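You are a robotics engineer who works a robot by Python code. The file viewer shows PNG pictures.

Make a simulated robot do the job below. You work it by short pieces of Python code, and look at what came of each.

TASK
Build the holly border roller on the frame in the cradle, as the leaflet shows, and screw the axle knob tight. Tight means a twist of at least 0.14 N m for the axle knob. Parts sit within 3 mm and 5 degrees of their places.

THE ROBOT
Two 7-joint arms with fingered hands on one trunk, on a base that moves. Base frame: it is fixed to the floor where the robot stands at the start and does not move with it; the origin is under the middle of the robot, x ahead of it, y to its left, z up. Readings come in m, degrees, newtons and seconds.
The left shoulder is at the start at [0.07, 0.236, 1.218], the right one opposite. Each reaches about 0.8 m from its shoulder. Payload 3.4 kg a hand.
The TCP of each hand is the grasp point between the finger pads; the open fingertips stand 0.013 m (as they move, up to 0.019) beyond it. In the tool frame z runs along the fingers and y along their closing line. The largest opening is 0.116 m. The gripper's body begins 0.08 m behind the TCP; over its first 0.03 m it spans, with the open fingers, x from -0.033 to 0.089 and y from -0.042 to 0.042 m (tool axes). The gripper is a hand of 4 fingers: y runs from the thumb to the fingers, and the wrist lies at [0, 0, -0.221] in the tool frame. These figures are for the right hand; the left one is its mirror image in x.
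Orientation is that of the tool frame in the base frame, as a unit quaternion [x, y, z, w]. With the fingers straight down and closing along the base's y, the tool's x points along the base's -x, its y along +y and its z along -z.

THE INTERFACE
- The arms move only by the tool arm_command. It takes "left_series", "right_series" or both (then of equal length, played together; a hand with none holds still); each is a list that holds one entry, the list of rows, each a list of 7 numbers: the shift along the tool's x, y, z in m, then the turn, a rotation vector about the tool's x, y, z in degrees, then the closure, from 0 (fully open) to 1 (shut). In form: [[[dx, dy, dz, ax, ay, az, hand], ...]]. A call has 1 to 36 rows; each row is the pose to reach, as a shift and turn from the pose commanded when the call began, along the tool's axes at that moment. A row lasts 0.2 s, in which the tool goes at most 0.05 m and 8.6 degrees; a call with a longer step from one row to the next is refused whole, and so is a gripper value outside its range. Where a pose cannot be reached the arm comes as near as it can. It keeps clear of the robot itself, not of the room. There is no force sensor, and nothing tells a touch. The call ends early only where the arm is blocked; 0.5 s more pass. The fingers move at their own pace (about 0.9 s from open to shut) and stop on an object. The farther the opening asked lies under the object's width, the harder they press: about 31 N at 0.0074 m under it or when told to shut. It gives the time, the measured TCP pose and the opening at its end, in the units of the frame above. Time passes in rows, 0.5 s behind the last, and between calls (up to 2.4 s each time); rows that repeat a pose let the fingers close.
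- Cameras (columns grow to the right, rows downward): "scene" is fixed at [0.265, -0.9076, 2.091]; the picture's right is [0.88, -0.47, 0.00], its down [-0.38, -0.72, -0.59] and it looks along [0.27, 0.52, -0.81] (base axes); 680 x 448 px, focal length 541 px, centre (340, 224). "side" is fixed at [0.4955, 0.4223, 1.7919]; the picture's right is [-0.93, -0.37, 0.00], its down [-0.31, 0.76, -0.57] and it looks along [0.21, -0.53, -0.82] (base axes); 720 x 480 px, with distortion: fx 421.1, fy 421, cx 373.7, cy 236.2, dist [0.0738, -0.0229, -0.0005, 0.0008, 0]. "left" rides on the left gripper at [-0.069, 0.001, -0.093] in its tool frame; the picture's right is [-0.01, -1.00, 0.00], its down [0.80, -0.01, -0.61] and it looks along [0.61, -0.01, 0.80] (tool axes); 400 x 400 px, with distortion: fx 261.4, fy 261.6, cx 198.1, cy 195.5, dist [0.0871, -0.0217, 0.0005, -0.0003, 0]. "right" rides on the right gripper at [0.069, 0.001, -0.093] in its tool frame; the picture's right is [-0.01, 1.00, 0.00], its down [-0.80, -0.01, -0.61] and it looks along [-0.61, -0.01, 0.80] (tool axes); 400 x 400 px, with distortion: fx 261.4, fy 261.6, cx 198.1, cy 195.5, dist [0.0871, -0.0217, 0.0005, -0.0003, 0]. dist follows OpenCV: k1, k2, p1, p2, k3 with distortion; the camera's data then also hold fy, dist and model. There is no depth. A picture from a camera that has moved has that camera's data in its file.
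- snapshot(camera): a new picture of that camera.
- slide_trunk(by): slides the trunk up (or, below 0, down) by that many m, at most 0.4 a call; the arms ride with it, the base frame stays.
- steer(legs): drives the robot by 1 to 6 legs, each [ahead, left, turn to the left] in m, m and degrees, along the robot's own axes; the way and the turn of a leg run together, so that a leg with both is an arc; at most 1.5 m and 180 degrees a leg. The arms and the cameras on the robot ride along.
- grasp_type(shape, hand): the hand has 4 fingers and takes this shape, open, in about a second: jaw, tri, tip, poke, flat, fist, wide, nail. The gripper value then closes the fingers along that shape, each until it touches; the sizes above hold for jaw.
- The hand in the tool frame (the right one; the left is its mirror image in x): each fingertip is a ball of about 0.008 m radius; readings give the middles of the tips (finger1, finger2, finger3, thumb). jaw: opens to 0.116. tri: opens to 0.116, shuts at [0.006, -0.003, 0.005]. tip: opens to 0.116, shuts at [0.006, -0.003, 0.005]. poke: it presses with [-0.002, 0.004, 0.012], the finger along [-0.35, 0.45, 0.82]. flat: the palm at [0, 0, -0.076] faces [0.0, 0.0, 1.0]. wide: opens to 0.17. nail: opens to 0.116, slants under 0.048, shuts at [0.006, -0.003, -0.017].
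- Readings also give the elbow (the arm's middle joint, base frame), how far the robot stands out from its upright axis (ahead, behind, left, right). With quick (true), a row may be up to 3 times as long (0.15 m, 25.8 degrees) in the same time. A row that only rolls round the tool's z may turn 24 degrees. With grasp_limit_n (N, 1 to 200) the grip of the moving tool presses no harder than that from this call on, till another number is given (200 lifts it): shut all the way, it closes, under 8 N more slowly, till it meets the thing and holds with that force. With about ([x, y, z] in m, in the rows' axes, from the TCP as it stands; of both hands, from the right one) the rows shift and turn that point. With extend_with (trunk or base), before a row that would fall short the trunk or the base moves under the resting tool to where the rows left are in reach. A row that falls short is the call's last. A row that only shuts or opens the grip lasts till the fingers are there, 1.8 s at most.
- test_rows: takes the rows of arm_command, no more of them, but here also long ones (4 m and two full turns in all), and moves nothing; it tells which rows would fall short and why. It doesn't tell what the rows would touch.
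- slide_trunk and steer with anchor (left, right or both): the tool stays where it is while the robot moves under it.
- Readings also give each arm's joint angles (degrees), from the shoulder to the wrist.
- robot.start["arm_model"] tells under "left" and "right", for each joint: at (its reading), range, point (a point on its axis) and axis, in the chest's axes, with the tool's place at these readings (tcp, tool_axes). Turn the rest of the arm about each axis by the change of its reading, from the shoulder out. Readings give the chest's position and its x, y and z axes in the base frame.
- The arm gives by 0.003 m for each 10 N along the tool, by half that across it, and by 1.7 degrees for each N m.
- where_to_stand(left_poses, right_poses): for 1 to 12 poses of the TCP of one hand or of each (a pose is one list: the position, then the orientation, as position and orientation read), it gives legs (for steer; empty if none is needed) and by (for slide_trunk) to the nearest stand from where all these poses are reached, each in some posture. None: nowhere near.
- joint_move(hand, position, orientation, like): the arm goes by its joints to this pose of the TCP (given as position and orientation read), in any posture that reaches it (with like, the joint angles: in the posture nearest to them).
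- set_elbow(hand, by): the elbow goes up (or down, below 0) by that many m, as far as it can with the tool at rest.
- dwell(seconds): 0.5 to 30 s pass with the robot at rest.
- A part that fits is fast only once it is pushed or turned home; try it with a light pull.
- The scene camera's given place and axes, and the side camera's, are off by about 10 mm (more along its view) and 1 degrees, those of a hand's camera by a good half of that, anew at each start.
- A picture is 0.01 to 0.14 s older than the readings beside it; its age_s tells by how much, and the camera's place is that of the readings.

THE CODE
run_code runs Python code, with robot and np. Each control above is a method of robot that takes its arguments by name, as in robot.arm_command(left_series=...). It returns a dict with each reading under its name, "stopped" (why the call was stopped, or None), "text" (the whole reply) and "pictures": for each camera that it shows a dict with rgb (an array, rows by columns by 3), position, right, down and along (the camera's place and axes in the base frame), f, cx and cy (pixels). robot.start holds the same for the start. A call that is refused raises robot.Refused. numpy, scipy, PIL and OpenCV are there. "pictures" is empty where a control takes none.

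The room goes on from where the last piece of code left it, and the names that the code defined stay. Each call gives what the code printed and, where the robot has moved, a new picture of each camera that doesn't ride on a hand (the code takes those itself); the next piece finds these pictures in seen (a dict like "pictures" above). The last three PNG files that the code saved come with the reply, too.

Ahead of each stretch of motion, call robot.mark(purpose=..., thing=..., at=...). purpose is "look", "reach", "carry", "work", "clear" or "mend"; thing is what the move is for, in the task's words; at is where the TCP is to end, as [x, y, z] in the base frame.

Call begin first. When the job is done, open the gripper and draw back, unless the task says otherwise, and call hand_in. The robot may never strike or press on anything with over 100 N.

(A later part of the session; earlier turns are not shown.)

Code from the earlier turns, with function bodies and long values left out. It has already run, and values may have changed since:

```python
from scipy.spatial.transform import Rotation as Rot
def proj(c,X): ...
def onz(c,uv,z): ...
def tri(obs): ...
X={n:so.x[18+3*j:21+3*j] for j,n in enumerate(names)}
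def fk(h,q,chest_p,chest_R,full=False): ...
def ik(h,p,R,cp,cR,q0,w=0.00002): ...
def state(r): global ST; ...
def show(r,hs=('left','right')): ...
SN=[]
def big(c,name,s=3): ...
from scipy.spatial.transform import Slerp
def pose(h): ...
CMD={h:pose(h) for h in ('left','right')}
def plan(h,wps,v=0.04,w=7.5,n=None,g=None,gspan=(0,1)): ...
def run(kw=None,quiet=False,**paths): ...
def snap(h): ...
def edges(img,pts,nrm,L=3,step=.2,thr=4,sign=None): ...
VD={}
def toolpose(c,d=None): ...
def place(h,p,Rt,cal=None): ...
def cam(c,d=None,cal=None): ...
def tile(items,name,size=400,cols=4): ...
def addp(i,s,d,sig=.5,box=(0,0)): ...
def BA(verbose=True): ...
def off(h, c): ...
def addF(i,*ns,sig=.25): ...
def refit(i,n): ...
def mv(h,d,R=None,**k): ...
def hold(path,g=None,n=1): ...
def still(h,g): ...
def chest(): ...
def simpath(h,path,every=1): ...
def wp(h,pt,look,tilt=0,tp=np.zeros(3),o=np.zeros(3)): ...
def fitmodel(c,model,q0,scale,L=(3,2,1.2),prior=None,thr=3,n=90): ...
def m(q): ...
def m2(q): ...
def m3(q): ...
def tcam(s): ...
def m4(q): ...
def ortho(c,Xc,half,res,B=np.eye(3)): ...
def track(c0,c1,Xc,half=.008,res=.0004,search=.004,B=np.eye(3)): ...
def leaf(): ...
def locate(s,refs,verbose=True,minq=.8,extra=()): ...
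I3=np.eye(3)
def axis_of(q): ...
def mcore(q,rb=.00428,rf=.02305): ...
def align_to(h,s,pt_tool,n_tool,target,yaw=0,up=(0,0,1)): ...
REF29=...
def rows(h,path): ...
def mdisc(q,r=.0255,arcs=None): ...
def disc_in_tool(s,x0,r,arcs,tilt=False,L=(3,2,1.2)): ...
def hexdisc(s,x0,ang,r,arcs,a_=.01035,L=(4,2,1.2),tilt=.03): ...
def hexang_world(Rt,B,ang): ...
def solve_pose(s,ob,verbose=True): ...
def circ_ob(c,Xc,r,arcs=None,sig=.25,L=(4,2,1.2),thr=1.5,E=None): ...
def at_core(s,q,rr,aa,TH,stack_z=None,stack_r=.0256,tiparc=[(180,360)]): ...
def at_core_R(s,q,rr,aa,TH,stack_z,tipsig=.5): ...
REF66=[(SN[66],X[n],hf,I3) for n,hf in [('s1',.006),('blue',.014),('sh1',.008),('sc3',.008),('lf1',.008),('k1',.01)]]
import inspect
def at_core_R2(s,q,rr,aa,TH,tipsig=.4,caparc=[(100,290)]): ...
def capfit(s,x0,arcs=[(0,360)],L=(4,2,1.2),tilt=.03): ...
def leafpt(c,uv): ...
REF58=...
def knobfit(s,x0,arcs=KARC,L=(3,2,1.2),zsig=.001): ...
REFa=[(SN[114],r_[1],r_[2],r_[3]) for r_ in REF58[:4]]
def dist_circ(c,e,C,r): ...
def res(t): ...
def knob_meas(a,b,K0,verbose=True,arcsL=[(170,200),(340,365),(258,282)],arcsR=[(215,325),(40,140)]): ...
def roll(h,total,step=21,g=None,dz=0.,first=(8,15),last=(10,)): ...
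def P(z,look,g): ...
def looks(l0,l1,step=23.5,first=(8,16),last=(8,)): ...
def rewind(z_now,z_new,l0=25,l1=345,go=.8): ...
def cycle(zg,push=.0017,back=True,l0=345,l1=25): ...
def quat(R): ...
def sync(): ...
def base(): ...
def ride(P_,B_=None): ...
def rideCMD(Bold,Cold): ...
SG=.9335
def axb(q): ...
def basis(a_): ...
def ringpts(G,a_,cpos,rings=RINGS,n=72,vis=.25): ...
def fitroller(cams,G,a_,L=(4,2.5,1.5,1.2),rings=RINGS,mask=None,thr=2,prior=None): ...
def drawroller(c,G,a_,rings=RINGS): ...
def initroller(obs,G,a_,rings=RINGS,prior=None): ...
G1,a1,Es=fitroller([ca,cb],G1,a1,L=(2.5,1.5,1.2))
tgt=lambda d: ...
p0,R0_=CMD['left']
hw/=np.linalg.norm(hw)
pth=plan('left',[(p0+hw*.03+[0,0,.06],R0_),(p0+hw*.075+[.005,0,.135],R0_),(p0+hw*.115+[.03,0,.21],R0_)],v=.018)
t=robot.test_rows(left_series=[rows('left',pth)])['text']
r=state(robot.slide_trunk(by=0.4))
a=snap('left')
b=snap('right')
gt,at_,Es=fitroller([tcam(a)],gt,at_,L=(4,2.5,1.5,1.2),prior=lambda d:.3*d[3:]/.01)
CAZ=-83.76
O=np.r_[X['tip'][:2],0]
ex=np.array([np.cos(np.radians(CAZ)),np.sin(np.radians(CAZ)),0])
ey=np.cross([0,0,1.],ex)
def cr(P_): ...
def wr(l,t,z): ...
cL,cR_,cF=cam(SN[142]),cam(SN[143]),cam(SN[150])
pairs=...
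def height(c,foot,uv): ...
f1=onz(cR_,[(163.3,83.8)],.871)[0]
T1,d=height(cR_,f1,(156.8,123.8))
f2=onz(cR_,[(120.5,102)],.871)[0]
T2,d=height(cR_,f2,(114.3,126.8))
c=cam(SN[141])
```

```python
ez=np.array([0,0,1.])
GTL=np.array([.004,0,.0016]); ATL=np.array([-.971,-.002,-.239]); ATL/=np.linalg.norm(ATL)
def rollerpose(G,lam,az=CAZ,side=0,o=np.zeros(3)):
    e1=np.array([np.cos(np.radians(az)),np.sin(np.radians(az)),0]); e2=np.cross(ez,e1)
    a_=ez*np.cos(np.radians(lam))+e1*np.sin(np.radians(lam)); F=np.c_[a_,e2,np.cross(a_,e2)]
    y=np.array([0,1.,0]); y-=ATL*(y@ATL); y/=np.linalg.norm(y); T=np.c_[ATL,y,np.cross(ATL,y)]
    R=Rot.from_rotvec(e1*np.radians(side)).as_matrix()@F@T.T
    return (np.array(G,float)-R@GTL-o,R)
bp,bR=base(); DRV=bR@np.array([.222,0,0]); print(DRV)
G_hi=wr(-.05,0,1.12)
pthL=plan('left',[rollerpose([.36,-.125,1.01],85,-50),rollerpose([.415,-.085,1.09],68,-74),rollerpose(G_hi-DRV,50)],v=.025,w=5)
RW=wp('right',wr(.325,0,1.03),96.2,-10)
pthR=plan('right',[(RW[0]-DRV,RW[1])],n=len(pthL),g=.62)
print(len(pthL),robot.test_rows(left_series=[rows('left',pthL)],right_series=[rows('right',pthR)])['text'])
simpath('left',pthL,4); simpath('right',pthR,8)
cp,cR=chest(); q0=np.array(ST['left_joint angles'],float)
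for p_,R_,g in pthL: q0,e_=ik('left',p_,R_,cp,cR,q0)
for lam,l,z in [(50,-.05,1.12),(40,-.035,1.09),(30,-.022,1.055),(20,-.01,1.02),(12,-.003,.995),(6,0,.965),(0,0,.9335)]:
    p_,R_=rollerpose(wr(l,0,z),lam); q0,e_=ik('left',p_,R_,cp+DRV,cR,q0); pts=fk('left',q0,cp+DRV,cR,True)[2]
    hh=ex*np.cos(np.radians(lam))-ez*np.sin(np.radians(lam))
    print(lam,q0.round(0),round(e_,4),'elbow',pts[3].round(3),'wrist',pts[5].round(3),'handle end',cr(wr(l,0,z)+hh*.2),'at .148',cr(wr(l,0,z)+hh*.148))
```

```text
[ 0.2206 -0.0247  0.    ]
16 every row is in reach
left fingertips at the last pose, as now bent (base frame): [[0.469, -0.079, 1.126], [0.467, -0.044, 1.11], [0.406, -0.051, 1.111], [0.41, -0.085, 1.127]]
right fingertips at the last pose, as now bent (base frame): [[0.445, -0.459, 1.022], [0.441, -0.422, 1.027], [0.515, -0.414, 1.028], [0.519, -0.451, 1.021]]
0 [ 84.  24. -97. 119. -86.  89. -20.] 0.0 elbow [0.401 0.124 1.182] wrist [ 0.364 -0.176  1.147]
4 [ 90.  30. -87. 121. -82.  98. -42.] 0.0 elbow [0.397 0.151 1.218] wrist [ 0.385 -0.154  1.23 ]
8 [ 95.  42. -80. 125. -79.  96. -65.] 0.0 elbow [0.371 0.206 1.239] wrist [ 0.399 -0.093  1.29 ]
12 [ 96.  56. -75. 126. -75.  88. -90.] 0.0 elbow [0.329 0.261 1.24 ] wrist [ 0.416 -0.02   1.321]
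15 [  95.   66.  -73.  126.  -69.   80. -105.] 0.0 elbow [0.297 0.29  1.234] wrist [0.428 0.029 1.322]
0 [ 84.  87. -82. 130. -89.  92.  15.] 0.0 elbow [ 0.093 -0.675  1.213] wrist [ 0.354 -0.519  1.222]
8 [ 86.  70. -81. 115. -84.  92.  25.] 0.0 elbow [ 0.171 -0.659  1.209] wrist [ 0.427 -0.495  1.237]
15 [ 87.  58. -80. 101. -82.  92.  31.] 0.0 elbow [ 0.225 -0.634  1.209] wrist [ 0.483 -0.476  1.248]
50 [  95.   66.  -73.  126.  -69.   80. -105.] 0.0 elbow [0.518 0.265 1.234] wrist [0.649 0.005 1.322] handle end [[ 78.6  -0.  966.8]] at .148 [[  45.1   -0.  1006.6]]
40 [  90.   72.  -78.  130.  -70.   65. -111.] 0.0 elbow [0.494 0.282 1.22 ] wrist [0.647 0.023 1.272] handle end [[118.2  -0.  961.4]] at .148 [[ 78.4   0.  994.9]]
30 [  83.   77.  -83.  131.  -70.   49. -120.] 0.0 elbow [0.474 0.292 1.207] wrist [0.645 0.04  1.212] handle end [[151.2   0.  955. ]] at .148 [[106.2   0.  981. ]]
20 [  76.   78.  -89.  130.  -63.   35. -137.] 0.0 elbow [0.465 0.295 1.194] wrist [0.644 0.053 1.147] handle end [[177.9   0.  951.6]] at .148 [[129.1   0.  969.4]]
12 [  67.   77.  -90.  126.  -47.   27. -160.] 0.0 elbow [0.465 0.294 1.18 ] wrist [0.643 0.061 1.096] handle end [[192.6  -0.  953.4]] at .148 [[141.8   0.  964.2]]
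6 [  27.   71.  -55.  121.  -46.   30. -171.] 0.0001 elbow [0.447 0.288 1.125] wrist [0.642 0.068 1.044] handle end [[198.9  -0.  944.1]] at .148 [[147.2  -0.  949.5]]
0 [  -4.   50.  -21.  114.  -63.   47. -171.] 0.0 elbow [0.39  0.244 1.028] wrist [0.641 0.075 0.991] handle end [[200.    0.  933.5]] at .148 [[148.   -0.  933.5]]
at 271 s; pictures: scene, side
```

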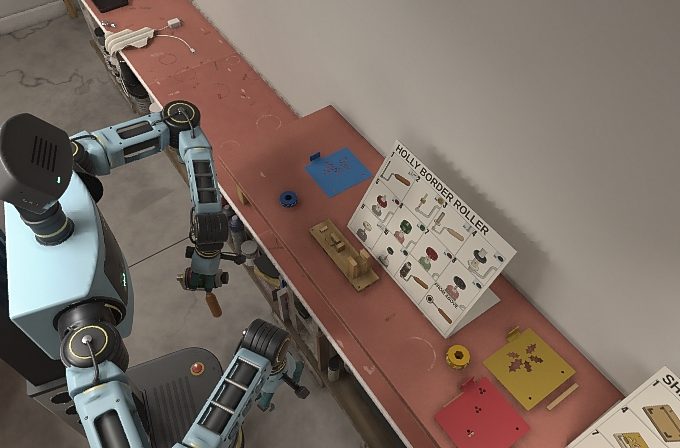

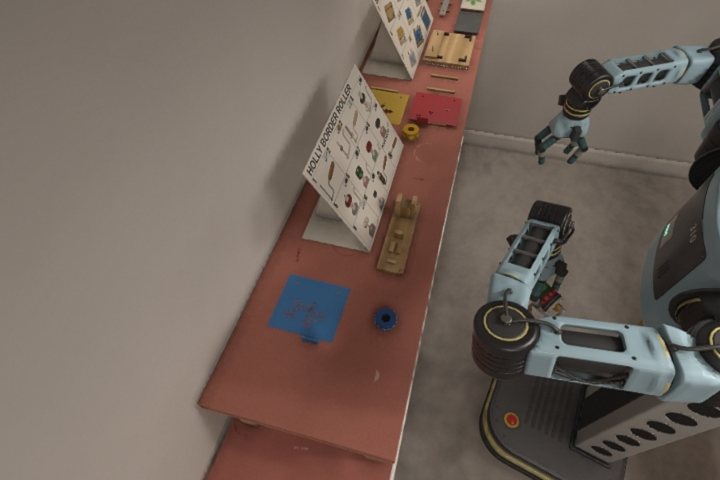

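```python
def rollerpose(G,lam,psi=0,az=CAZ,side=0,o=np.zeros(3)):
    e1=np.array([np.cos(np.radians(az)),np.sin(np.radians(az)),0]); e2=np.cross(ez,e1)
    a_=ez*np.cos(np.radians(lam))+e1*np.sin(np.radians(lam)); F=np.c_[a_,e2,np.cross(a_,e2)]
    y=np.array([0,1.,0]); y-=ATL*(y@ATL); y/=np.linalg.norm(y); T=np.c_[ATL,y,np.cross(ATL,y)]
    R=Rot.from_rotvec(e1*np.radians(side)).as_matrix()@Rot.from_rotvec(a_*np.radians(psi)).as_matrix()@F@T.T
    return (np.array(G,float)-R@GTL-o,R)
def simfrom(h,q0,poses,cp,cR,sub=4):
    out=[]; p0,R0_=fk(h,q0,cp,cR)
    for p1,R1 in poses:
        sl=Slerp([0,1],Rot.from_matrix([R0_,R1]))
        for f in np.linspace(0,1,sub+1)[1:]: q0,e_=ik(h,p0+(p1-p0)*f,sl(f).as_matrix(),cp,cR,q0)
        out.append((q0.copy(),e_,fk(h,q0,cp,cR,True)[2])); p0,R0_=p1,R1
    return out
SEQ=[(50,-.05,1.12),(35,-.028,1.07),(20,-.01,1.02),(10,-.002,.99),(0,0,.9335)]
for drv,psi in [(.222,-25),(.16,45),(.16,60),(.16,70),(.12,60),(.19,65)]:
    D=bR@np.array([drv,0,0]); q0=np.array(ST['left_joint angles'],float)
    o1=simfrom('left',q0,[rollerpose([.38,-.12,1.02],80,psi*.2,-50),rollerpose(G_hi-D,50,psi*.6)],cp,cR)
    o2=simfrom('left',o1[-1][0],[rollerpose(wr(l,0,z),lam,psi*min(1,.6+.15*i)) for i,(lam,l,z) in enumerate(SEQ)],cp+D,cR)
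    print('drive',drv,'psi',psi)
    for q_,e_,pts in o2: print('  ',q_.round(0),round(e_,4),pts[3].round(2),pts[5].round(2))
```

```text
drive 0.222 psi -25
   [  93.   60.  -74.  113.  -58.   88. -117.] 0.0 [0.54 0.25 1.23] [0.7  0.01 1.32]
   [  84.   65.  -79.  114.  -54.   71. -134.] 0.0 [0.52 0.26 1.2 ] [0.72 0.03 1.23]
   [  74.   65.  -84.  110.  -43.   60. -158.] 0.0 [0.52 0.26 1.18] [0.73 0.05 1.14]
   [  51.   60.  -66.  103.  -43.   63. -171.] 0.0 [0.51 0.25 1.12] [0.74 0.05 1.08]
   [  10.   16.   -3.   93.  -85.  101. -171.] 0.0001 [0.43 0.11 0.96] [0.73 0.06 0.99]
drive 0.16 psi 45
   [100.  63. -81. 133. -99.  74. -82.] 0.0 [0.46 0.26 1.25] [ 0.55 -0.02  1.3 ]
   [  92.   69.  -91.  142. -125.   55.  -62.] 0.0 [0.44 0.28 1.22] [ 0.53 -0.01  1.22]
   [  51.   68.  -71.  143. -163.   48.  -44.] 0.0001 [0.42 0.28 1.14] [ 0.51 -0.01  1.13]
   [ -14.   22.  -17.  139. -163.   48.  -96.] 0.0 [0.27 0.15 0.96] [ 0.5  -0.01  1.07]
   [ -19.   27.  -19.  128. -159.   23.  -94.] 0.0 [0.25 0.17 0.97] [ 0.5  -0.    0.99]
drive 0.16 psi 60
   [ 102.   62.  -84.  138. -110.   77.  -70.] 0.0 [0.47 0.26 1.25] [ 0.53 -0.04  1.29]
   [ 105.   61. -105.  143. -139.   63.  -42.] 0.0116 [0.47 0.26 1.25] [ 0.51 -0.04  1.21]
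   [ 132.   22. -146.  143. -163.   67.   28.] 0.0205 [0.51 0.12 1.37] [ 0.48 -0.07  1.13]
   [ 123.    7. -146.  138. -163.   83.   48.] 0.0295 [0.54 0.04 1.34] [ 0.46 -0.1   1.08]
   [ 110.    1. -146.  129. -163.   91.   58.] 0.0567 [0.56 0.01 1.29] [ 0.45 -0.12  1.03]
drive 0.16 psi 70
   [ 103.   60.  -87.  141. -118.   80.  -62.] 0.0 [0.47 0.26 1.25] [ 0.51 -0.05  1.28]
   [ 117.   50. -119.  143. -144.   70.  -24.] 0.0168 [0.49 0.22 1.29] [ 0.5  -0.07  1.2 ]
   [ 128.   15. -146.  142. -163.   80.   36.] 0.0043 [0.52 0.08 1.36] [ 0.46 -0.08  1.11]
   [ 117.    6. -146.  136. -163.   93.   51.] 0.0063 [0.55 0.03 1.32] [ 0.45 -0.11  1.06]
   [ 105.    1. -146.  127. -163.   98.   61.] 0.0315 [0.56 0.01 1.26] [ 0.45 -0.13  1.01]
drive 0.12 psi 60
   [ 101.   58.  -86.  130. -111.   74.  -75.] 0.0 [0.44 0.25 1.25] [ 0.53 -0.04  1.29]
   [  94.   61.  -96.  138. -141.   62.  -48.] 0.0 [0.44 0.26 1.22] [ 0.5  -0.04  1.2 ]
   [ 114.   44. -130.  136. -163.   61.   -1.] 0.0201 [0.47 0.21 1.28] [ 0.49 -0.06  1.14]
   [ 123.   11. -146.  131. -163.   75.   44.] 0.0327 [0.5  0.06 1.34] [ 0.46 -0.1   1.09]
   [ 111.    4. -146.  123. -163.   83.   55.] 0.0598 [0.52 0.03 1.29] [ 0.46 -0.13  1.03]
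drive 0.19 psi 65
   [ 118.   61.  -98.  143. -107.   75.  -62.] 0.0096 [0.49 0.26 1.29] [ 0.53 -0.05  1.29]
   [ 145.   36. -139.  143. -132.   51.  -13.] 0.0379 [0.49 0.17 1.39] [ 0.53 -0.07  1.22]
   [ 127.   10. -146.  143. -163.   82.   39.] 0.0256 [0.56 0.05 1.36] [ 0.48 -0.09  1.1 ]
   [ 119.    4. -146.  142. -163.   94.   53.] 0.0142 [0.57 0.02 1.33] [ 0.46 -0.1   1.07]
   [ 106.   -1. -146.  132. -163.  101.   62.] 0.0414 [ 0.59 -0.    1.27] [ 0.45 -0.12  1.02]
at 271 s; pictures: none, as the robot has not moved
```

```python
D=DRV; DZ=np.array([0,0,.2])
SEQ=[(30,-.03,1.05),(20,-.012,1.015),(12,-.002,.99),(6,0,.96),(0,0,.9335)]
for psi in (0,10,20):
    q0=np.array(ST['left_joint angles'],float)
    o1=simfrom('left',q0,[rollerpose([.375,-.125,1.05],78,0,-55),rollerpose([.42,-.10,1.17],52,psi*.6,-78),rollerpose(wr(-.03,0,1.05)-D+DZ,30,psi)],cp,cR)
    o2=simfrom('left',o1[-1][0],[rollerpose(wr(l,0,z),lam,psi) for (lam,l,z) in SEQ],cp+D-DZ,cR)
    print('psi',psi)
    for q_,e_,pts in o1+o2: print('  ',q_.round(0),round(e_,4),pts[3].round(2),pts[5].round(2))
RW=wp('right',wr(.345,0,.965),96.2,-20)
for q_,e_,pts in simfrom('right',np.array(ST['right_joint angles'],float),[(RW[0]-D+DZ,RW[1])],cp,cR): print('right',q_.round(0),round(e_,4),pts[3].round(2),pts[5].round(2))
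cW=place('right',RW[0],RW[1]); print(proj(cW,np.array([wr(.2,0,.934),wr(.163,.02,.9345),wr(.163,-.02,.9345),wr(0,0,.9335),wr(0,0,1.05),wr(.2,.034,.871)])))
p_,R_=rollerpose(wr(0,0,.9335),0,10); cW=place('left',p_,R_); print(proj(cW,np.array([wr(.2,0,.934),wr(.163,.02,.9345),wr(.163,-.02,.9345),X['s1'],wr(-.036,.034,.871),wr(-.018,0,.877),X['lf1']])))
```

```text
psi 0
   [ 94.  33. -82. 123. -80.  98. -48.] 0.0 [0.39 0.17 1.24] [ 0.38 -0.13  1.27]
   [100.  55. -68. 124. -69.  87. -87.] 0.0 [0.33 0.26 1.25] [ 0.4  -0.01  1.38]
   [  98.   67.  -61.  118.  -54.   76. -107.] 0.0 [0.29 0.29 1.25] [0.42 0.07 1.41]
   [  98.   67.  -61.  118.  -54.   76. -107.] 0.0 [0.51 0.27 1.05] [0.64 0.05 1.21]
   [  91.   74.  -66.  126.  -52.   58. -115.] 0.0 [0.48 0.29 1.03] [0.64 0.05 1.14]
   [  85.   79.  -69.  130.  -48.   46. -125.] 0.0 [0.46 0.3  1.02] [0.64 0.06 1.09]
   [  79.   82.  -74.  132.  -41.   37. -140.] 0.0 [0.45 0.3  1.01] [0.64 0.07 1.04]
   [  73.   84.  -77.  132.  -28.   31. -160.] 0.0 [0.44 0.31 1.  ] [0.64 0.07 0.99]
psi 10
   [ 94.  33. -82. 123. -80.  98. -48.] 0.0 [0.39 0.17 1.24] [ 0.38 -0.13  1.27]
   [101.  55. -68. 128. -73.  87. -82.] 0.0 [0.33 0.26 1.26] [ 0.38 -0.02  1.37]
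   [101.  70. -61. 125. -62.  71. -97.] 0.0 [0.27 0.3  1.25] [0.39 0.07 1.41]
   [101.  70. -61. 125. -62.  71. -97.] 0.0 [0.5  0.28 1.05] [0.61 0.04 1.21]
   [  94.   78.  -66.  133.  -63.   53. -101.] 0.0 [0.47 0.3  1.03] [0.61 0.05 1.14]
   [  89.   83.  -71.  138.  -62.   39. -108.] 0.0 [0.45 0.3  1.02] [0.61 0.05 1.09]
   [  83.   86.  -77.  140.  -58.   27. -121.] 0.0 [0.43 0.31 1.02] [0.61 0.06 1.04]
   [  76.   88.  -82.  140.  -41.   18. -146.] 0.0 [0.42 0.31 1.01] [0.6  0.07 0.99]
psi 20
   [ 94.  33. -82. 123. -80.  98. -48.] 0.0 [0.39 0.17 1.24] [ 0.38 -0.13  1.27]
   [102.  55. -68. 132. -78.  87. -76.] 0.0 [0.33 0.26 1.26] [ 0.36 -0.03  1.37]
   [104.  71. -62. 132. -71.  70. -85.] 0.0 [0.27 0.31 1.25] [0.35 0.05 1.4 ]
   [104.  71. -62. 132. -71.  70. -85.] 0.0 [0.49 0.28 1.05] [0.57 0.03 1.2 ]
   [ 97.  79. -67. 141. -77.  51. -84.] 0.0 [0.46 0.3  1.04] [0.57 0.03 1.14]
   [ 97.  83. -78. 143. -80.  37. -87.] 0.0072 [0.44 0.3  1.03] [0.58 0.04 1.09]
   [ 117.   86. -111.  143.  -76.   23.  -99.] 0.0154 [0.43 0.31 1.03] [0.59 0.05 1.04]
   [ 135.   88. -141.  143.  -60.   10. -124.] 0.0159 [0.42 0.31 1.02] [0.59 0.06 0.99]
right [ 97.  56. -71.  87. -68. 107.  27.] 0.0 [ 0.23 -0.63  1.24] [ 0.49 -0.53  1.37]
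[[198.83   251.2092]
 [180.8204 264.135 ]
 [217.5961 263.6646]
 [200.1682 295.8026]
 [201.3203 390.2143]
 [167.4694 196.7472]]
[[238.7334  27.461 ]
 [210.6673  42.668 ]
 [258.8867  46.8663]
 [232.7245 316.8824]
 [127.1846 303.8533]
 [191.4234 279.8401]
 [109.8462 236.8521]]
at 271 s; pictures: none, as the robot has not moved
```

```python
DRIVE=.18; D=bR@np.array([DRIVE,0,0]); PSI=15
q0=np.array(ST['left_joint angles'],float)
WL=[rollerpose([.385,-.125,1.05],78,0,-55),rollerpose([.45,-.105,1.17],52,PSI*.6,-78),rollerpose(wr(-.03,0,1.05)-D+DZ,30,PSI)]
o1=simfrom('left',q0,WL,cp,cR); o2=simfrom('left',o1[-1][0],[rollerpose(wr(l,0,z),lam,PSI) for (lam,l,z) in SEQ],cp+D-DZ,cR)
for q_,e_,pts in o1+o2: print('  ',q_.round(0),round(e_,4),pts[3].round(2),pts[5].round(2))
RW=wp('right',wr(.345,0,.965),96.2,-20)
pthL=plan('left',WL,v=.027,w=5); pthR=plan('right',[(RW[0]-D+DZ,RW[1])],n=len(pthL),g=.62)
# lowest point of the hanging handle on the way
for p_,R_,g in pthL[::3]:
    G=p_+R_@GTL; a_=R_@ATL; hh=-ez+a_*a_[2]; hh/=np.linalg.norm(hh); print((G+hh*.2).round(3),end=' ')
t=robot.test_rows(left_series=[rows('left',pthL)],right_series=[rows('right',pthR)])['text']; print('\n',len(pthL),t); simpath('right',pthR,30)
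if t.startswith('every') and max(abs(o2[-1][0][[3,6]])-[138,160])<0:
    r=run(left=pthL,right=pthR); print(r['left_fingertips']); a=snap('left'); b=snap('right')
    gt,at_,Es=fitroller([tcam(a)],gt,at_,L=(4,2.5,1.5,1.2),prior=lambda d:.3*d[3:]/.01)
    tile([(a,(200,200),200,drawroller(tcam(a),gt,at_)),(b,(200,200),200,None)],'a.png',900)
```

```text
[ 94.  34. -83. 121. -81.  98. -50.] 0.0 [0.39 0.17 1.24] [ 0.39 -0.13  1.27]
   [101.  53. -70. 124. -78.  86. -83.] 0.0 [0.34 0.25 1.26] [ 0.4  -0.03  1.37]
   [101.  66. -64. 121. -69.  70. -95.] 0.0 [0.29 0.29 1.25] [0.41 0.06 1.4 ]
   [101.  66. -64. 121. -69.  70. -95.] 0.0 [0.47 0.27 1.05] [0.59 0.04 1.2 ]
   [ 95.  73. -69. 129. -71.  52. -97.] 0.0 [0.45 0.29 1.03] [0.59 0.04 1.14]
   [  90.   77.  -74.  133.  -72.   37. -101.] 0.0 [0.43 0.3  1.02] [0.59 0.05 1.09]
   [  84.   81.  -79.  135.  -70.   25. -109.] 0.0 [0.41 0.3  1.01] [0.59 0.05 1.04]
   [  77.   82.  -82.  135.  -56.   15. -130.] 0.0 [0.41 0.31 1.  ] [0.59 0.06 0.99]
[ 0.315 -0.145  0.733] [ 0.374 -0.15   0.804] [ 0.421 -0.166  0.871] [ 0.46  -0.197  0.94 ] [ 0.476 -0.226  1.013] [ 0.497 -0.252  1.103] 
 18 every row is in reach
left fingertips at the last pose, as now bent (base frame): [[0.514, -0.092, 1.268], [0.509, -0.065, 1.241], [0.452, -0.085, 1.233], [0.457, -0.111, 1.261]]
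right fingertips at the last pose, as now bent (base frame): [[0.489, -0.483, 1.154], [0.485, -0.447, 1.166], [0.559, -0.439, 1.166], [0.563, -0.474, 1.153]]
0 [ 85.  87. -82. 129. -88.  92.  14.] 0.0 elbow [ 0.093 -0.675  1.214] wrist [ 0.355 -0.521  1.226]
17 [ 98.  48. -72.  73. -71. 108.  21.] 0.0 elbow [ 0.261 -0.605  1.25 ] wrist [ 0.531 -0.538  1.373]
left rows 18 err mm [-1.1  5.7 -0.7] deg [ 0.07  0.38 -0.07]
right rows 18 err mm [ 1.8  1.  -1.9] deg [ 0.15  0.   -0.11]
t 275.8 stopped None base [0.0356, -0.1554, -6.4] chest [0.041, -0.1563, 1.214]
left [0.4813, -0.0855, 1.2533] [0.55, 0.733, -0.184, 0.356] 0.0448 [95.1, 65.2, -56.7, 121.5, -70.6, 73.1, -94.5] elbow [0.2933, 0.2915, 1.2435]
right [0.5249, -0.4613, 1.1631] [0.732, -0.658, -0.13, -0.117] 0.0444 [101.2, 48.6, -77.7, 73.8, -68.2, 105.8, 20.4] elbow [0.2552, -0.6073, 1.2583]
[[-0.0193, 0.0289, 0.004], [0.0192, 0.0306, 0.0038], [0.0191, -0.0301, 0.0043], [-0.019, -0.0304, 0.0052]]
green centre [ 0.0063 -0.0005  0.0019] axis [-0.985  -0.0058 -0.1727] rms 0.34 [111] sd [0.39 0.11 0.29] [0.23 0.12]
at 276 s; pictures: scene, side, a.png
```

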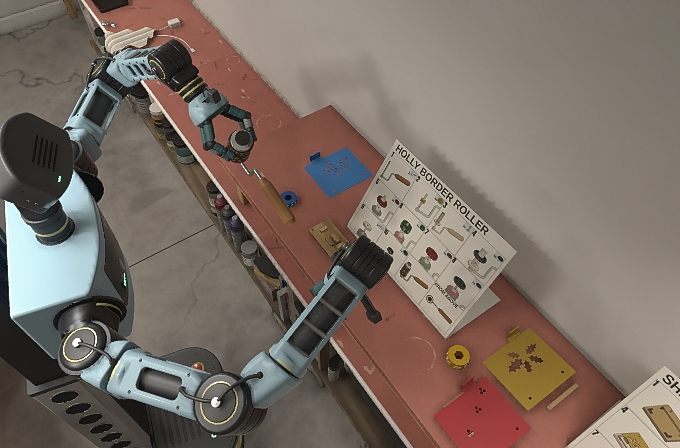

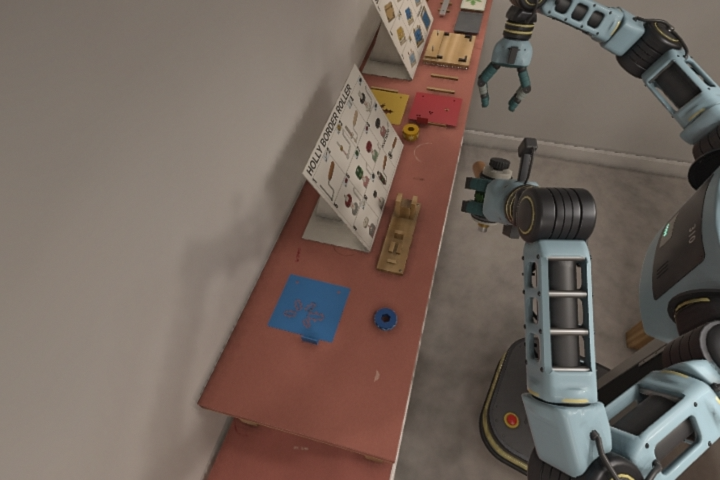

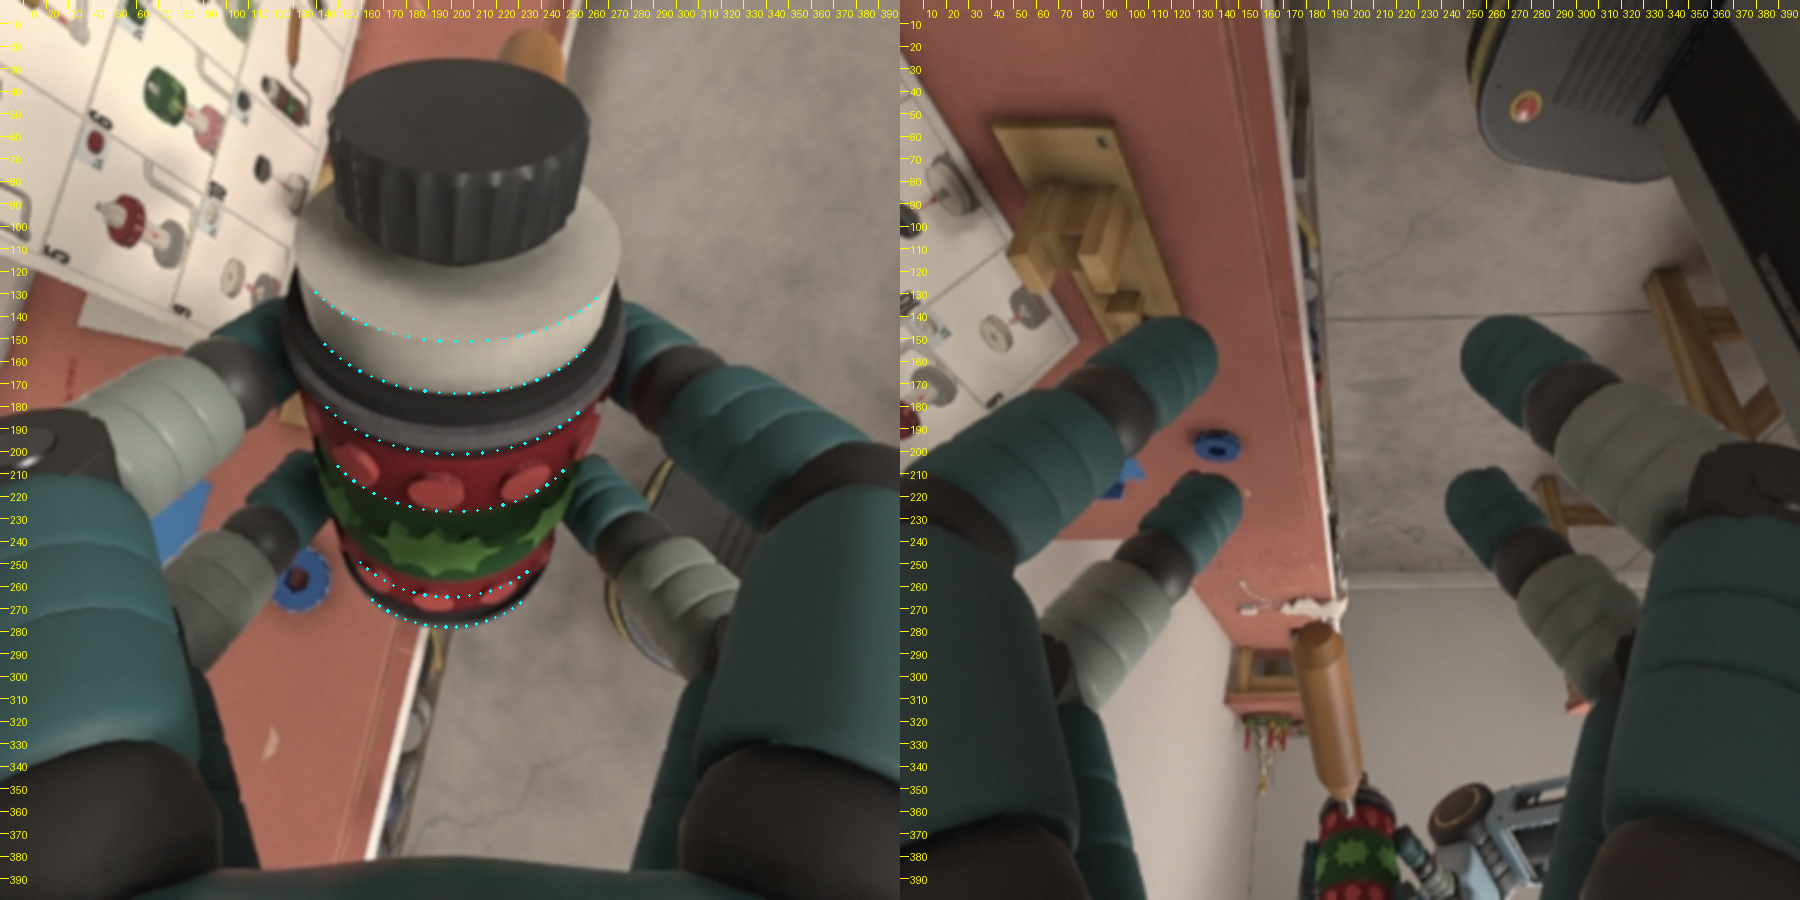

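```python
B1=base(); C1={h:(CMD[h][0].copy(),CMD[h][1].copy()) for h in CMD}
r=state(robot.steer(legs=[[DRIVE,0,0]])); show(r); rideCMD(B1,C1)
for h in CMD: print(h,(pose(h)[0]-CMD[h][0])*1e3)
a=snap('left'); b=snap('right'); print(a['id'],b['id'])
p,Rt=toolpose(a); G=p+Rt@GTL; a_=Rt@ATL; hh=-ez+a_*a_[2]; hh/=np.linalg.norm(hh); print('drum',cr(G),'handle end',cr(G+hh*.2),'right TCP',cr(pose('right')[0]))
tile([(a,(200,200),200,None),(b,(200,200),200,proj(cam(b),np.array([G,G+hh*.2,wr(.163,0,.9345)])))],'a.png',900)
```

```text
t 283.4 stopped None base [0.2139, -0.1754, -6.6] chest [0.2176, -0.1756, 1.2137]
left [0.6573, -0.1061, 1.2522] [0.55, 0.733, -0.184, 0.356] 0.0447 [95.0, 65.2, -56.8, 121.4, -70.6, 73.1, -94.5] elbow [0.4688, 0.2721, 1.2428]
right [0.7021, -0.4831, 1.1638] [0.732, -0.658, -0.13, -0.117] 0.0444 [101.2, 48.6, -77.7, 73.8, -68.2, 105.8, 20.3] elbow [0.4335, -0.6228, 1.2564]
left [-3.6183  6.6271 -1.7846]
right [ 1.7492  0.9075 -1.2   ]
168 169
drum [[ -35.4   -3.5 1248.5]] handle end [[ 137.6   -1.8 1148.2]] right TCP [[ 345.7    0.  1163.8]]
at 283 s; pictures: scene, side, a.png
```

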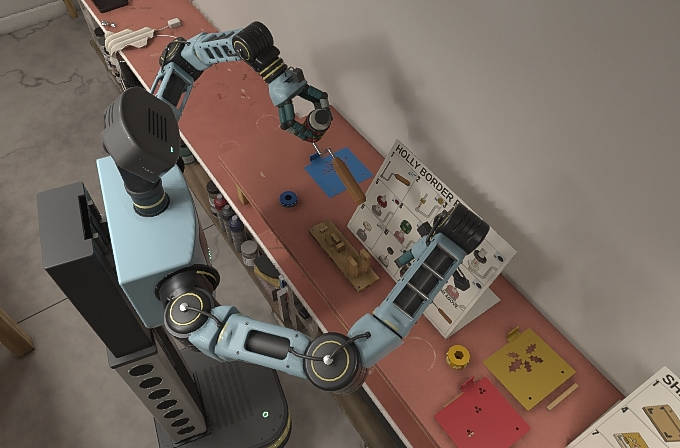

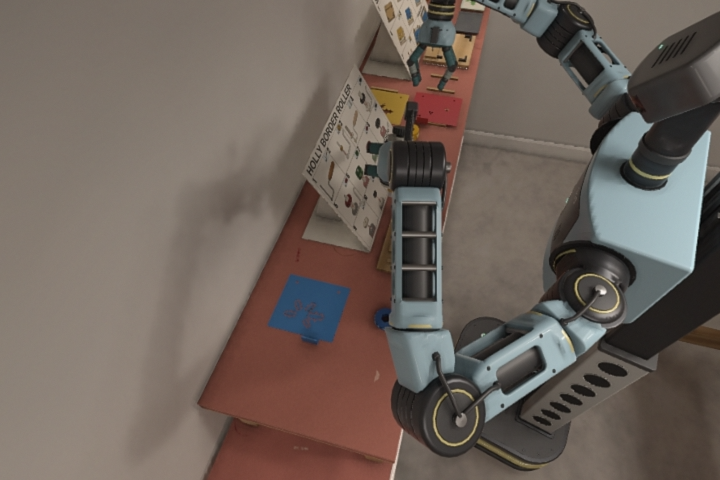

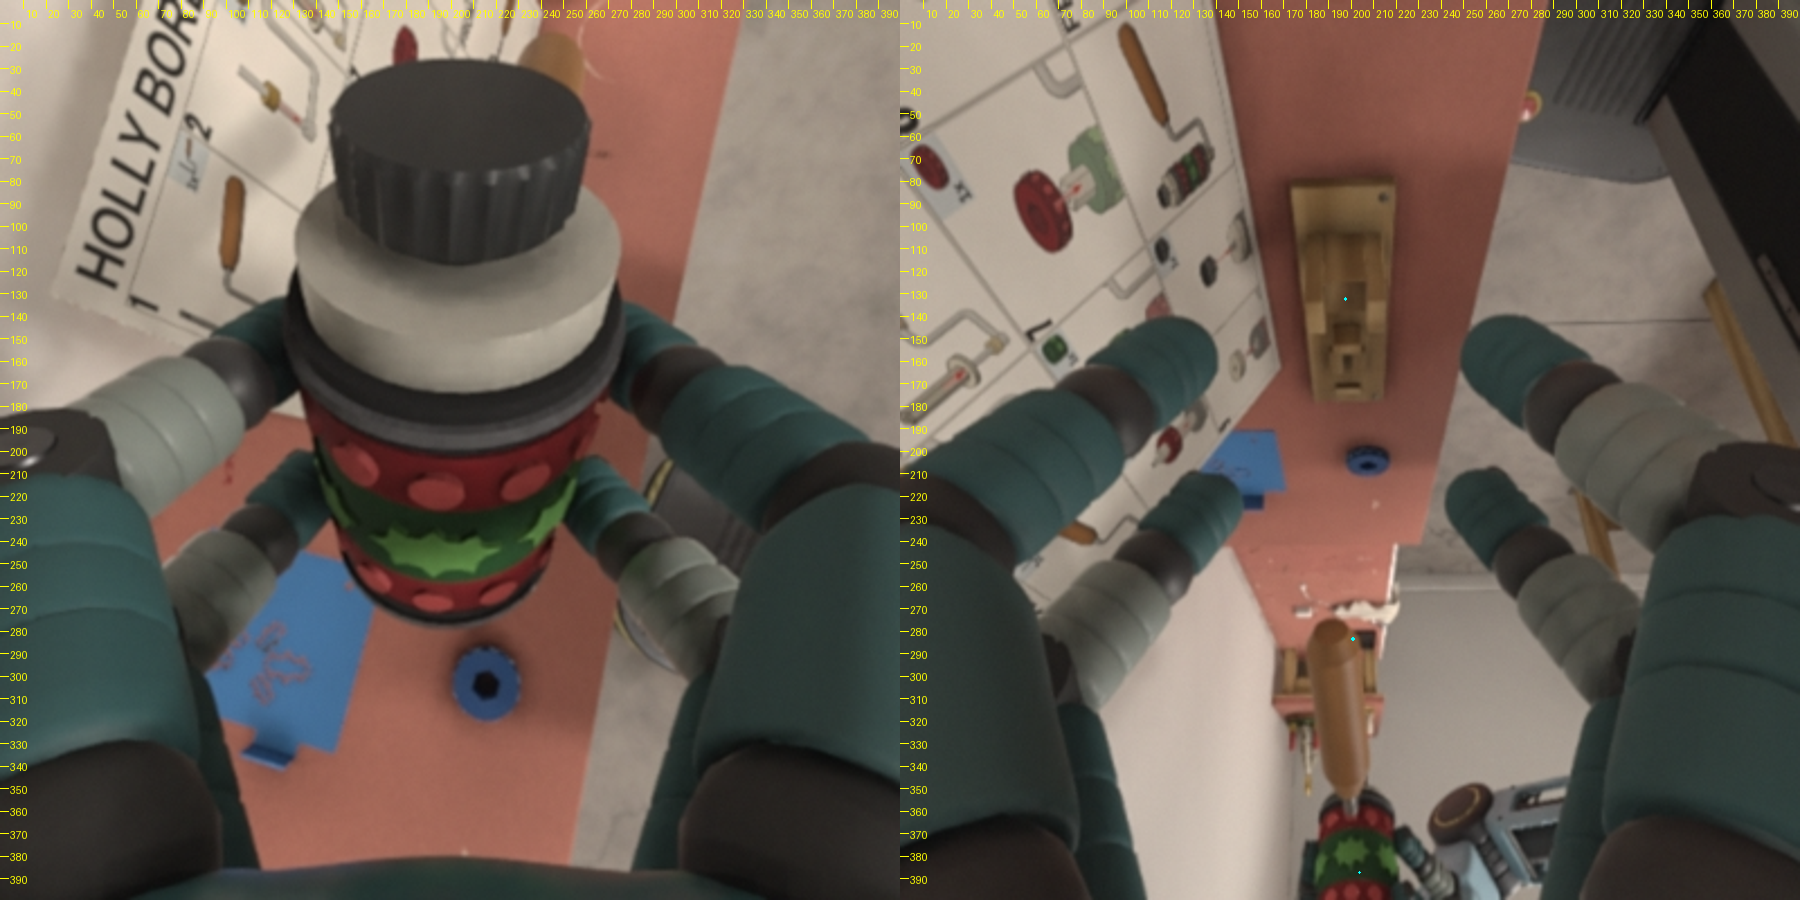

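```python
r=state(robot.slide_trunk(by=-0.18)); show(r)
for h in CMD: CMD[h]=(CMD[h][0]+[0,0,-.18],CMD[h][1]); print(h,(pose(h)[0]-CMD[h][0])*1e3)
a=snap('left'); b=snap('right'); print(a['id'],b['id']); big(a,'a.png',3); big(b,'b.png',3)
```

```text
t 286.7 stopped None base [0.2139, -0.1754, -6.6] chest [0.2165, -0.1757, 1.0355]
left [0.6574, -0.1048, 1.0734] [0.55, 0.733, -0.183, 0.357] 0.0448 [93.9, 65.2, -55.8, 121.7, -71.0, 73.2, -94.5] elbow [0.4712, 0.2728, 1.0611]
right [0.7003, -0.4817, 0.9845] [0.732, -0.658, -0.13, -0.117] 0.0444 [100.5, 48.7, -76.9, 74.0, -68.7, 105.9, 20.4] elbow [0.4301, -0.6265, 1.0734]
left [-3.5183  7.9271 -0.5846]
right [-0.0508  2.3075 -0.5   ]
170 171
at 287 s; pictures: scene, side, a.png, b.png
```

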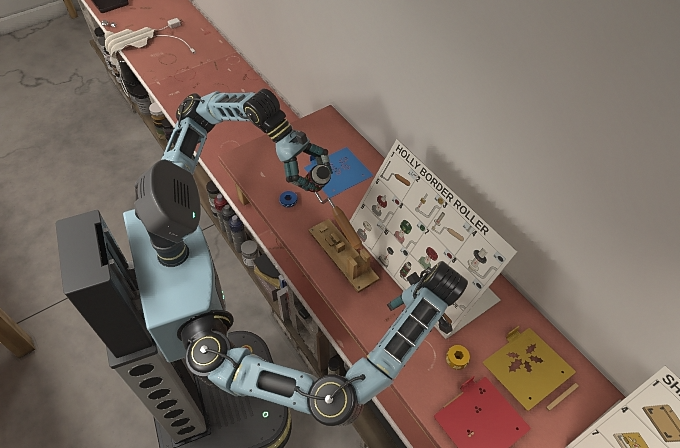

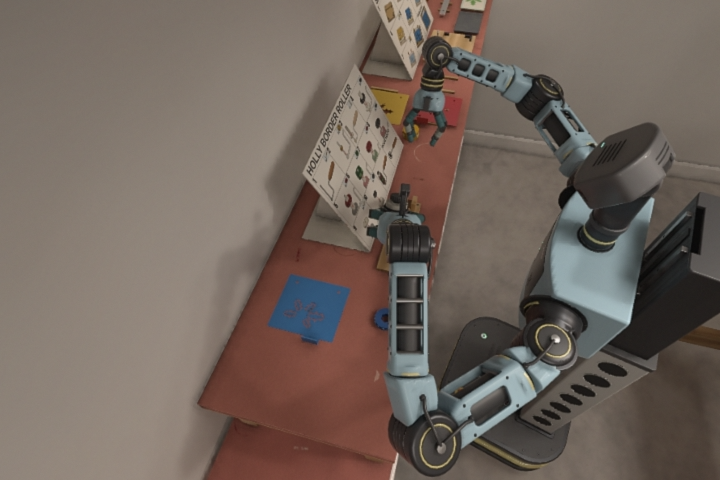

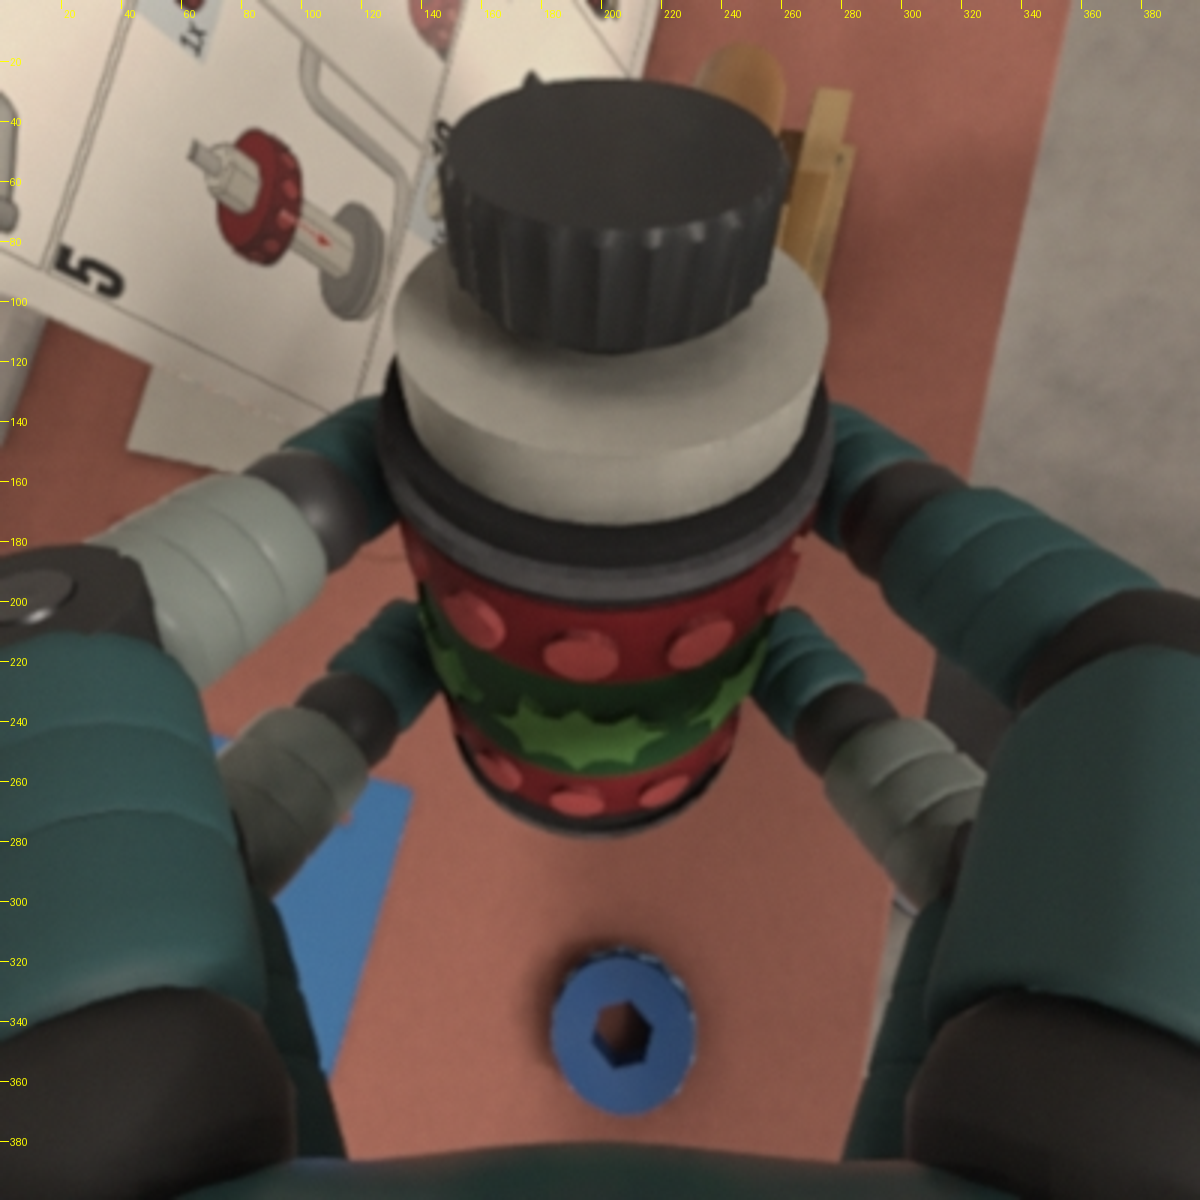

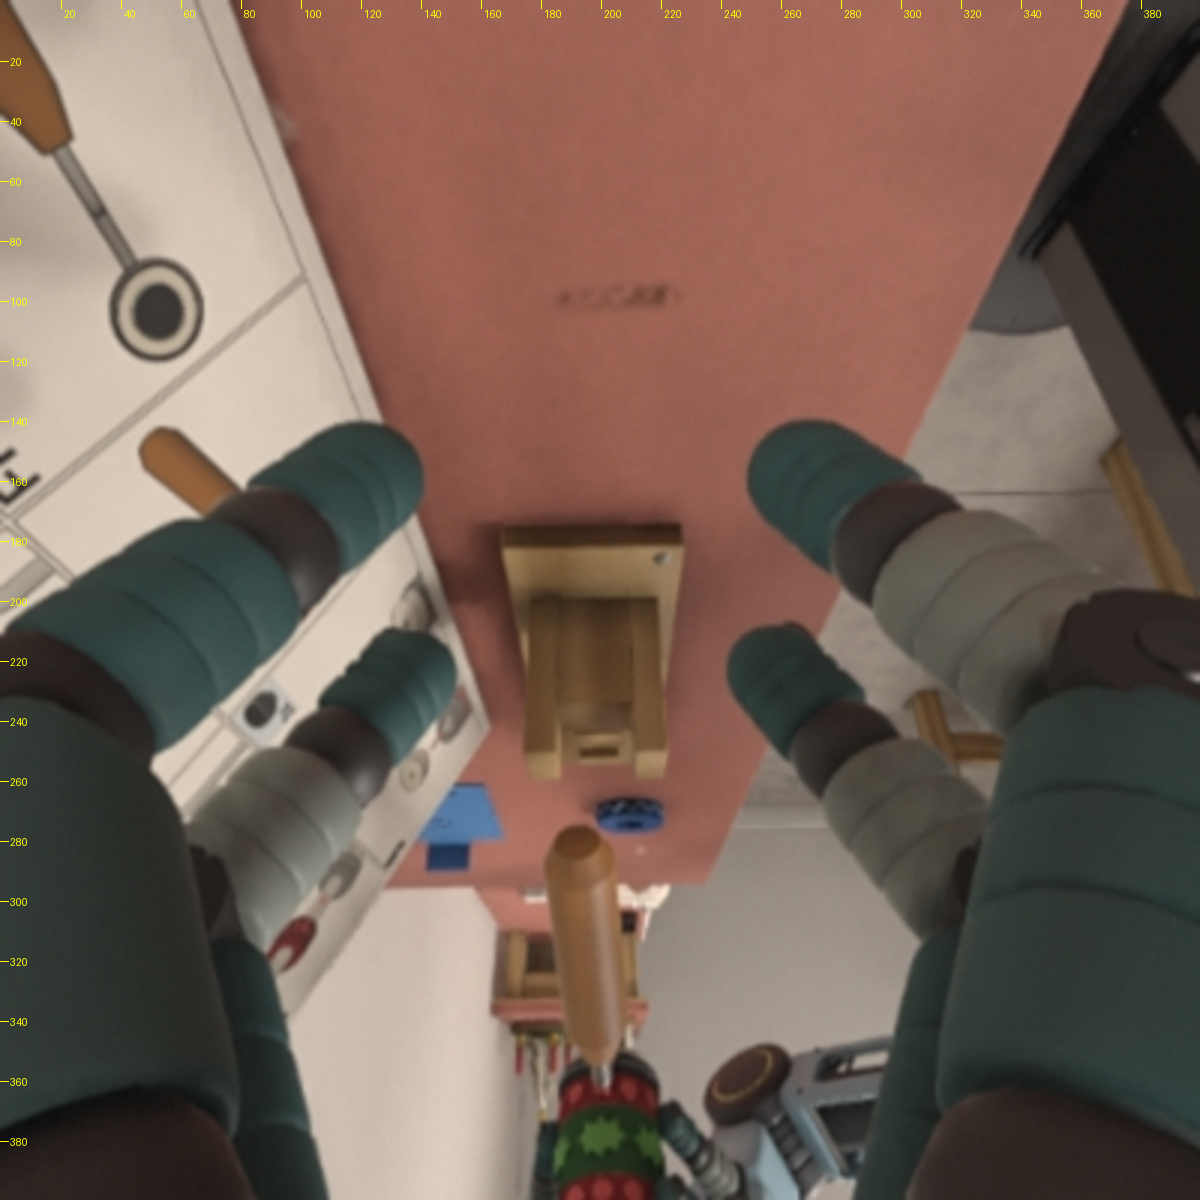

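```python
def chroma(rgb):
    f=rgb.astype(float); d=(f[...,0]-f[...,1])/(f.sum(2)+30)*400+128
    return np.repeat(np.clip(d,0,255)[...,None],3,2)
def withimg(c,img): d=dict(c); d['rgb']=img; return d
views=[]
for k in (117,104): locate(SN[k],REF29,verbose=False); views.append(cam(SN[k]))
for k in (91,101): locate(SN[k],REF66,verbose=False); views.append(cam(SN[k]))
for s0 in (.9623,.948,.9191,.9058):
    o=[]
    for c in views:
        q_,sd_,e_,rm=fitmodel(withimg(c,chroma(c['rgb'])),lambda t:[(np.r_[X['ctop'][:2],t[0]],.0256,I3,[(35,145)])],[s0],[1e-3],L=(2.5,1.5,1.2),thr=2)
        o.append((round(q_[0],4),round(rm,2),len(e_)))
    print(s0,o)
c=views[0]
for s0,r_,arc in ((.981,.0232,[(35,145)]),(.9722,.0232,[(35,145)])):
    q_,sd_,e_,rm=fitmodel(c,lambda t:[(np.r_[X['ctop'][:2],t[0]],r_,I3,arc)],[s0],[1e-3],L=(1.5,1.2),thr=1.5); print(s0,q_,rm)
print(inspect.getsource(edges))
```

```text
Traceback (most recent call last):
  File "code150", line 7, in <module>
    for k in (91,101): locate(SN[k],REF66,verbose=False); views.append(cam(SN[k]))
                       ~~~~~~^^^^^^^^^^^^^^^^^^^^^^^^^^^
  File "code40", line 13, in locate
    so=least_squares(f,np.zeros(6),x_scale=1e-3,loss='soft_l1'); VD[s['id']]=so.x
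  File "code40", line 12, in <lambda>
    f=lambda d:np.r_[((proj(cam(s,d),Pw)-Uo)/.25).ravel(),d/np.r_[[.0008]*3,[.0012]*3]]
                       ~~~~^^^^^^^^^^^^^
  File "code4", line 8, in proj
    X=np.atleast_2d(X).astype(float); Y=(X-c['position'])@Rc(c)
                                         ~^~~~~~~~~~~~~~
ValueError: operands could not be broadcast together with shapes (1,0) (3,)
at 287 s; pictures: none, as the robot has not moved
```

```python
print([(k,SN[k]['h']) for k in range(88,104)])
views=[cam(SN[117]),cam(SN[104])]
for k in (90,101):
    if SN[k]['h']=='left': locate(SN[k],REF66,verbose=False); views.append(cam(SN[k]))
for s0 in (.9623,.948,.9191,.9058):
    o=[]
    for c in views:
        try:
            q_,sd_,e_,rm=fitmodel(withimg(c,chroma(c['rgb'])),lambda t:[(np.r_[X['ctop'][:2],t[0]],.0256,I3,[(35,145)])],[s0],[1e-3],L=(2.5,1.5,1.2),thr=2)
            o.append((float(round(q_[0],4)),float(round(rm,2)),len(e_)))
        except Exception as ex_: o.append(None)
    print(s0,o)
c=views[0]
for s0,r_,arc in ((.981,.0232,[(35,145)]),(.9722,.0232,[(35,145)])):
    q_,sd_,e_,rm=fitmodel(c,lambda t:[(np.r_[X['ctop'][:2],t[0]],r_,I3,arc)],[s0],[1e-3],L=(1.5,1.2),thr=1.5); print(s0,q_,rm)
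```

```text
[(88, 'left'), (89, 'right'), (90, 'left'), (91, 'right'), (92, 'right'), (93, 'right'), (94, 'right'), (95, 'left'), (96, 'right'), (97, 'left'), (98, 'right'), (99, 'left'), (100, 'right'), (101, 'left'), (102, 'right'), (103, 'left')]
0.9623 [(0.9628, 0.11, 18), (0.9624, 0.08, 18), (0.9625, 0.0, 1), (0.9638, 0.16, 18)]
0.948 [(0.9473, 0.09, 18), (0.9471, 0.1, 18), (0.9482, 0.12, 19), (0.9485, 0.18, 19)]
0.9191 [(0.9206, 0.13, 20), (0.92, 0.12, 20), (0.9211, 0.11, 20), (0.9212, 0.18, 20)]
0.9058 [(0.9048, 0.18, 20), (0.9042, 0.2, 20), (0.9055, 0.22, 21), (0.9059, 0.17, 21)]
0.981 [0.9814] 0.11313468599055079
0.9722 [0.9722] 0.09804570457935727
at 287 s; pictures: none, as the robot has not moved
```

```python
RINGS2=[(.9813,.0232,'face'),(.9722,.0232,'rim'),(.9478,.0256,'rim'),(.9207,.0256,'rim'),(.9055,.0256,'rim')]
def inhand(s,g0,a0,sk=.998,L=(4,2.5,1.5,1.2)):
    c=tcam(s); B0_=basis(a0)
    def pose_(t): return t[:3],Rot.from_rotvec(B0_[:,0]*t[3]+B0_[:,1]*t[4]).as_matrix()@B0_
    def model(t):
        g,Bm=pose_(t); C=lambda s_:g+Bm[:,2]*(s_-SG)
        return [(C(.9813),.0232,Bm,[(160,380)]),(C(.9722),.0232,Bm,[(205,335)]),(C(.9478),.0256,Bm,[(220,320)]),(C(.9207),.0256,Bm,[(220,320)]),(C(t[5]),t[6],Bm,[(15,165)])]
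    t,sd_,e_,rm=fitmodel(c,model,np.r_[g0,0,0,sk,.015],[1e-3]*3+[.02]*2+[1e-3]*2,L=L,thr=1.5,prior=lambda t:.3*(t[6]-.015)/.0002,n=120)
    g,Bm=pose_(t); print('in hand',g,Bm[:,2],'knob top s',round(t[5],4),'r',round(t[6],4),'rms',round(rm,2),len(e_),'sd',(sd_[:3]*1e3).round(2),np.degrees(sd_[3:5]).round(2))
    return g,Bm[:,2],t[5],e_
gt,at_,sk,e_=inhand(a,np.array([.004,0,.002]),ATL.copy(),L=(6,4,2.5,1.5,1.2))
gt,at_,sk,e_=inhand(a,gt,at_,sk)
tile([(a,(200,155),140,np.vstack([e_])),(a,(200,155),140,drawroller(tcam(a),gt,at_,RINGS2))],'a.png',900)
for k in (158,160,162): 
    if SN[k]['h']=='left': inhand(SN[k],gt,at_,sk,L=(6,4,2.5,1.5,1.2))
```

```text
in hand [ 0.0033 -0.0005  0.0022] [-0.9722 -0.007  -0.2342] knob top s 0.9976 r 0.0152 rms 0.19 184 sd [0.07 0.1  0.07] [0.06 0.12]
in hand [ 0.0032 -0.0005  0.0022] [-0.9722 -0.0069 -0.2342] knob top s 0.9975 r 0.0152 rms 0.18 184 sd [0.07 0.1  0.07] [0.06 0.12]
in hand [ 0.0026 -0.0001  0.0019] [-0.9669  0.0053 -0.2553] knob top s 0.9973 r 0.0149 rms 0.15 185 sd [0.05 0.05 0.05] [0.04 0.07]
in hand [ 0.0025 -0.      0.0017] [-0.9649 -0.006  -0.2624] knob top s 0.9975 r 0.0147 rms 0.24 177 sd [0.05 0.07 0.07] [0.06 0.09]
in hand [ 0.0027 -0.0009  0.0025] [-0.9603  0.0093 -0.2788] knob top s 0.9974 r 0.0152 rms 0.17 161 sd [0.05 0.08 0.11] [0.1 0.1]
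at 287 s; pictures: a.png
```

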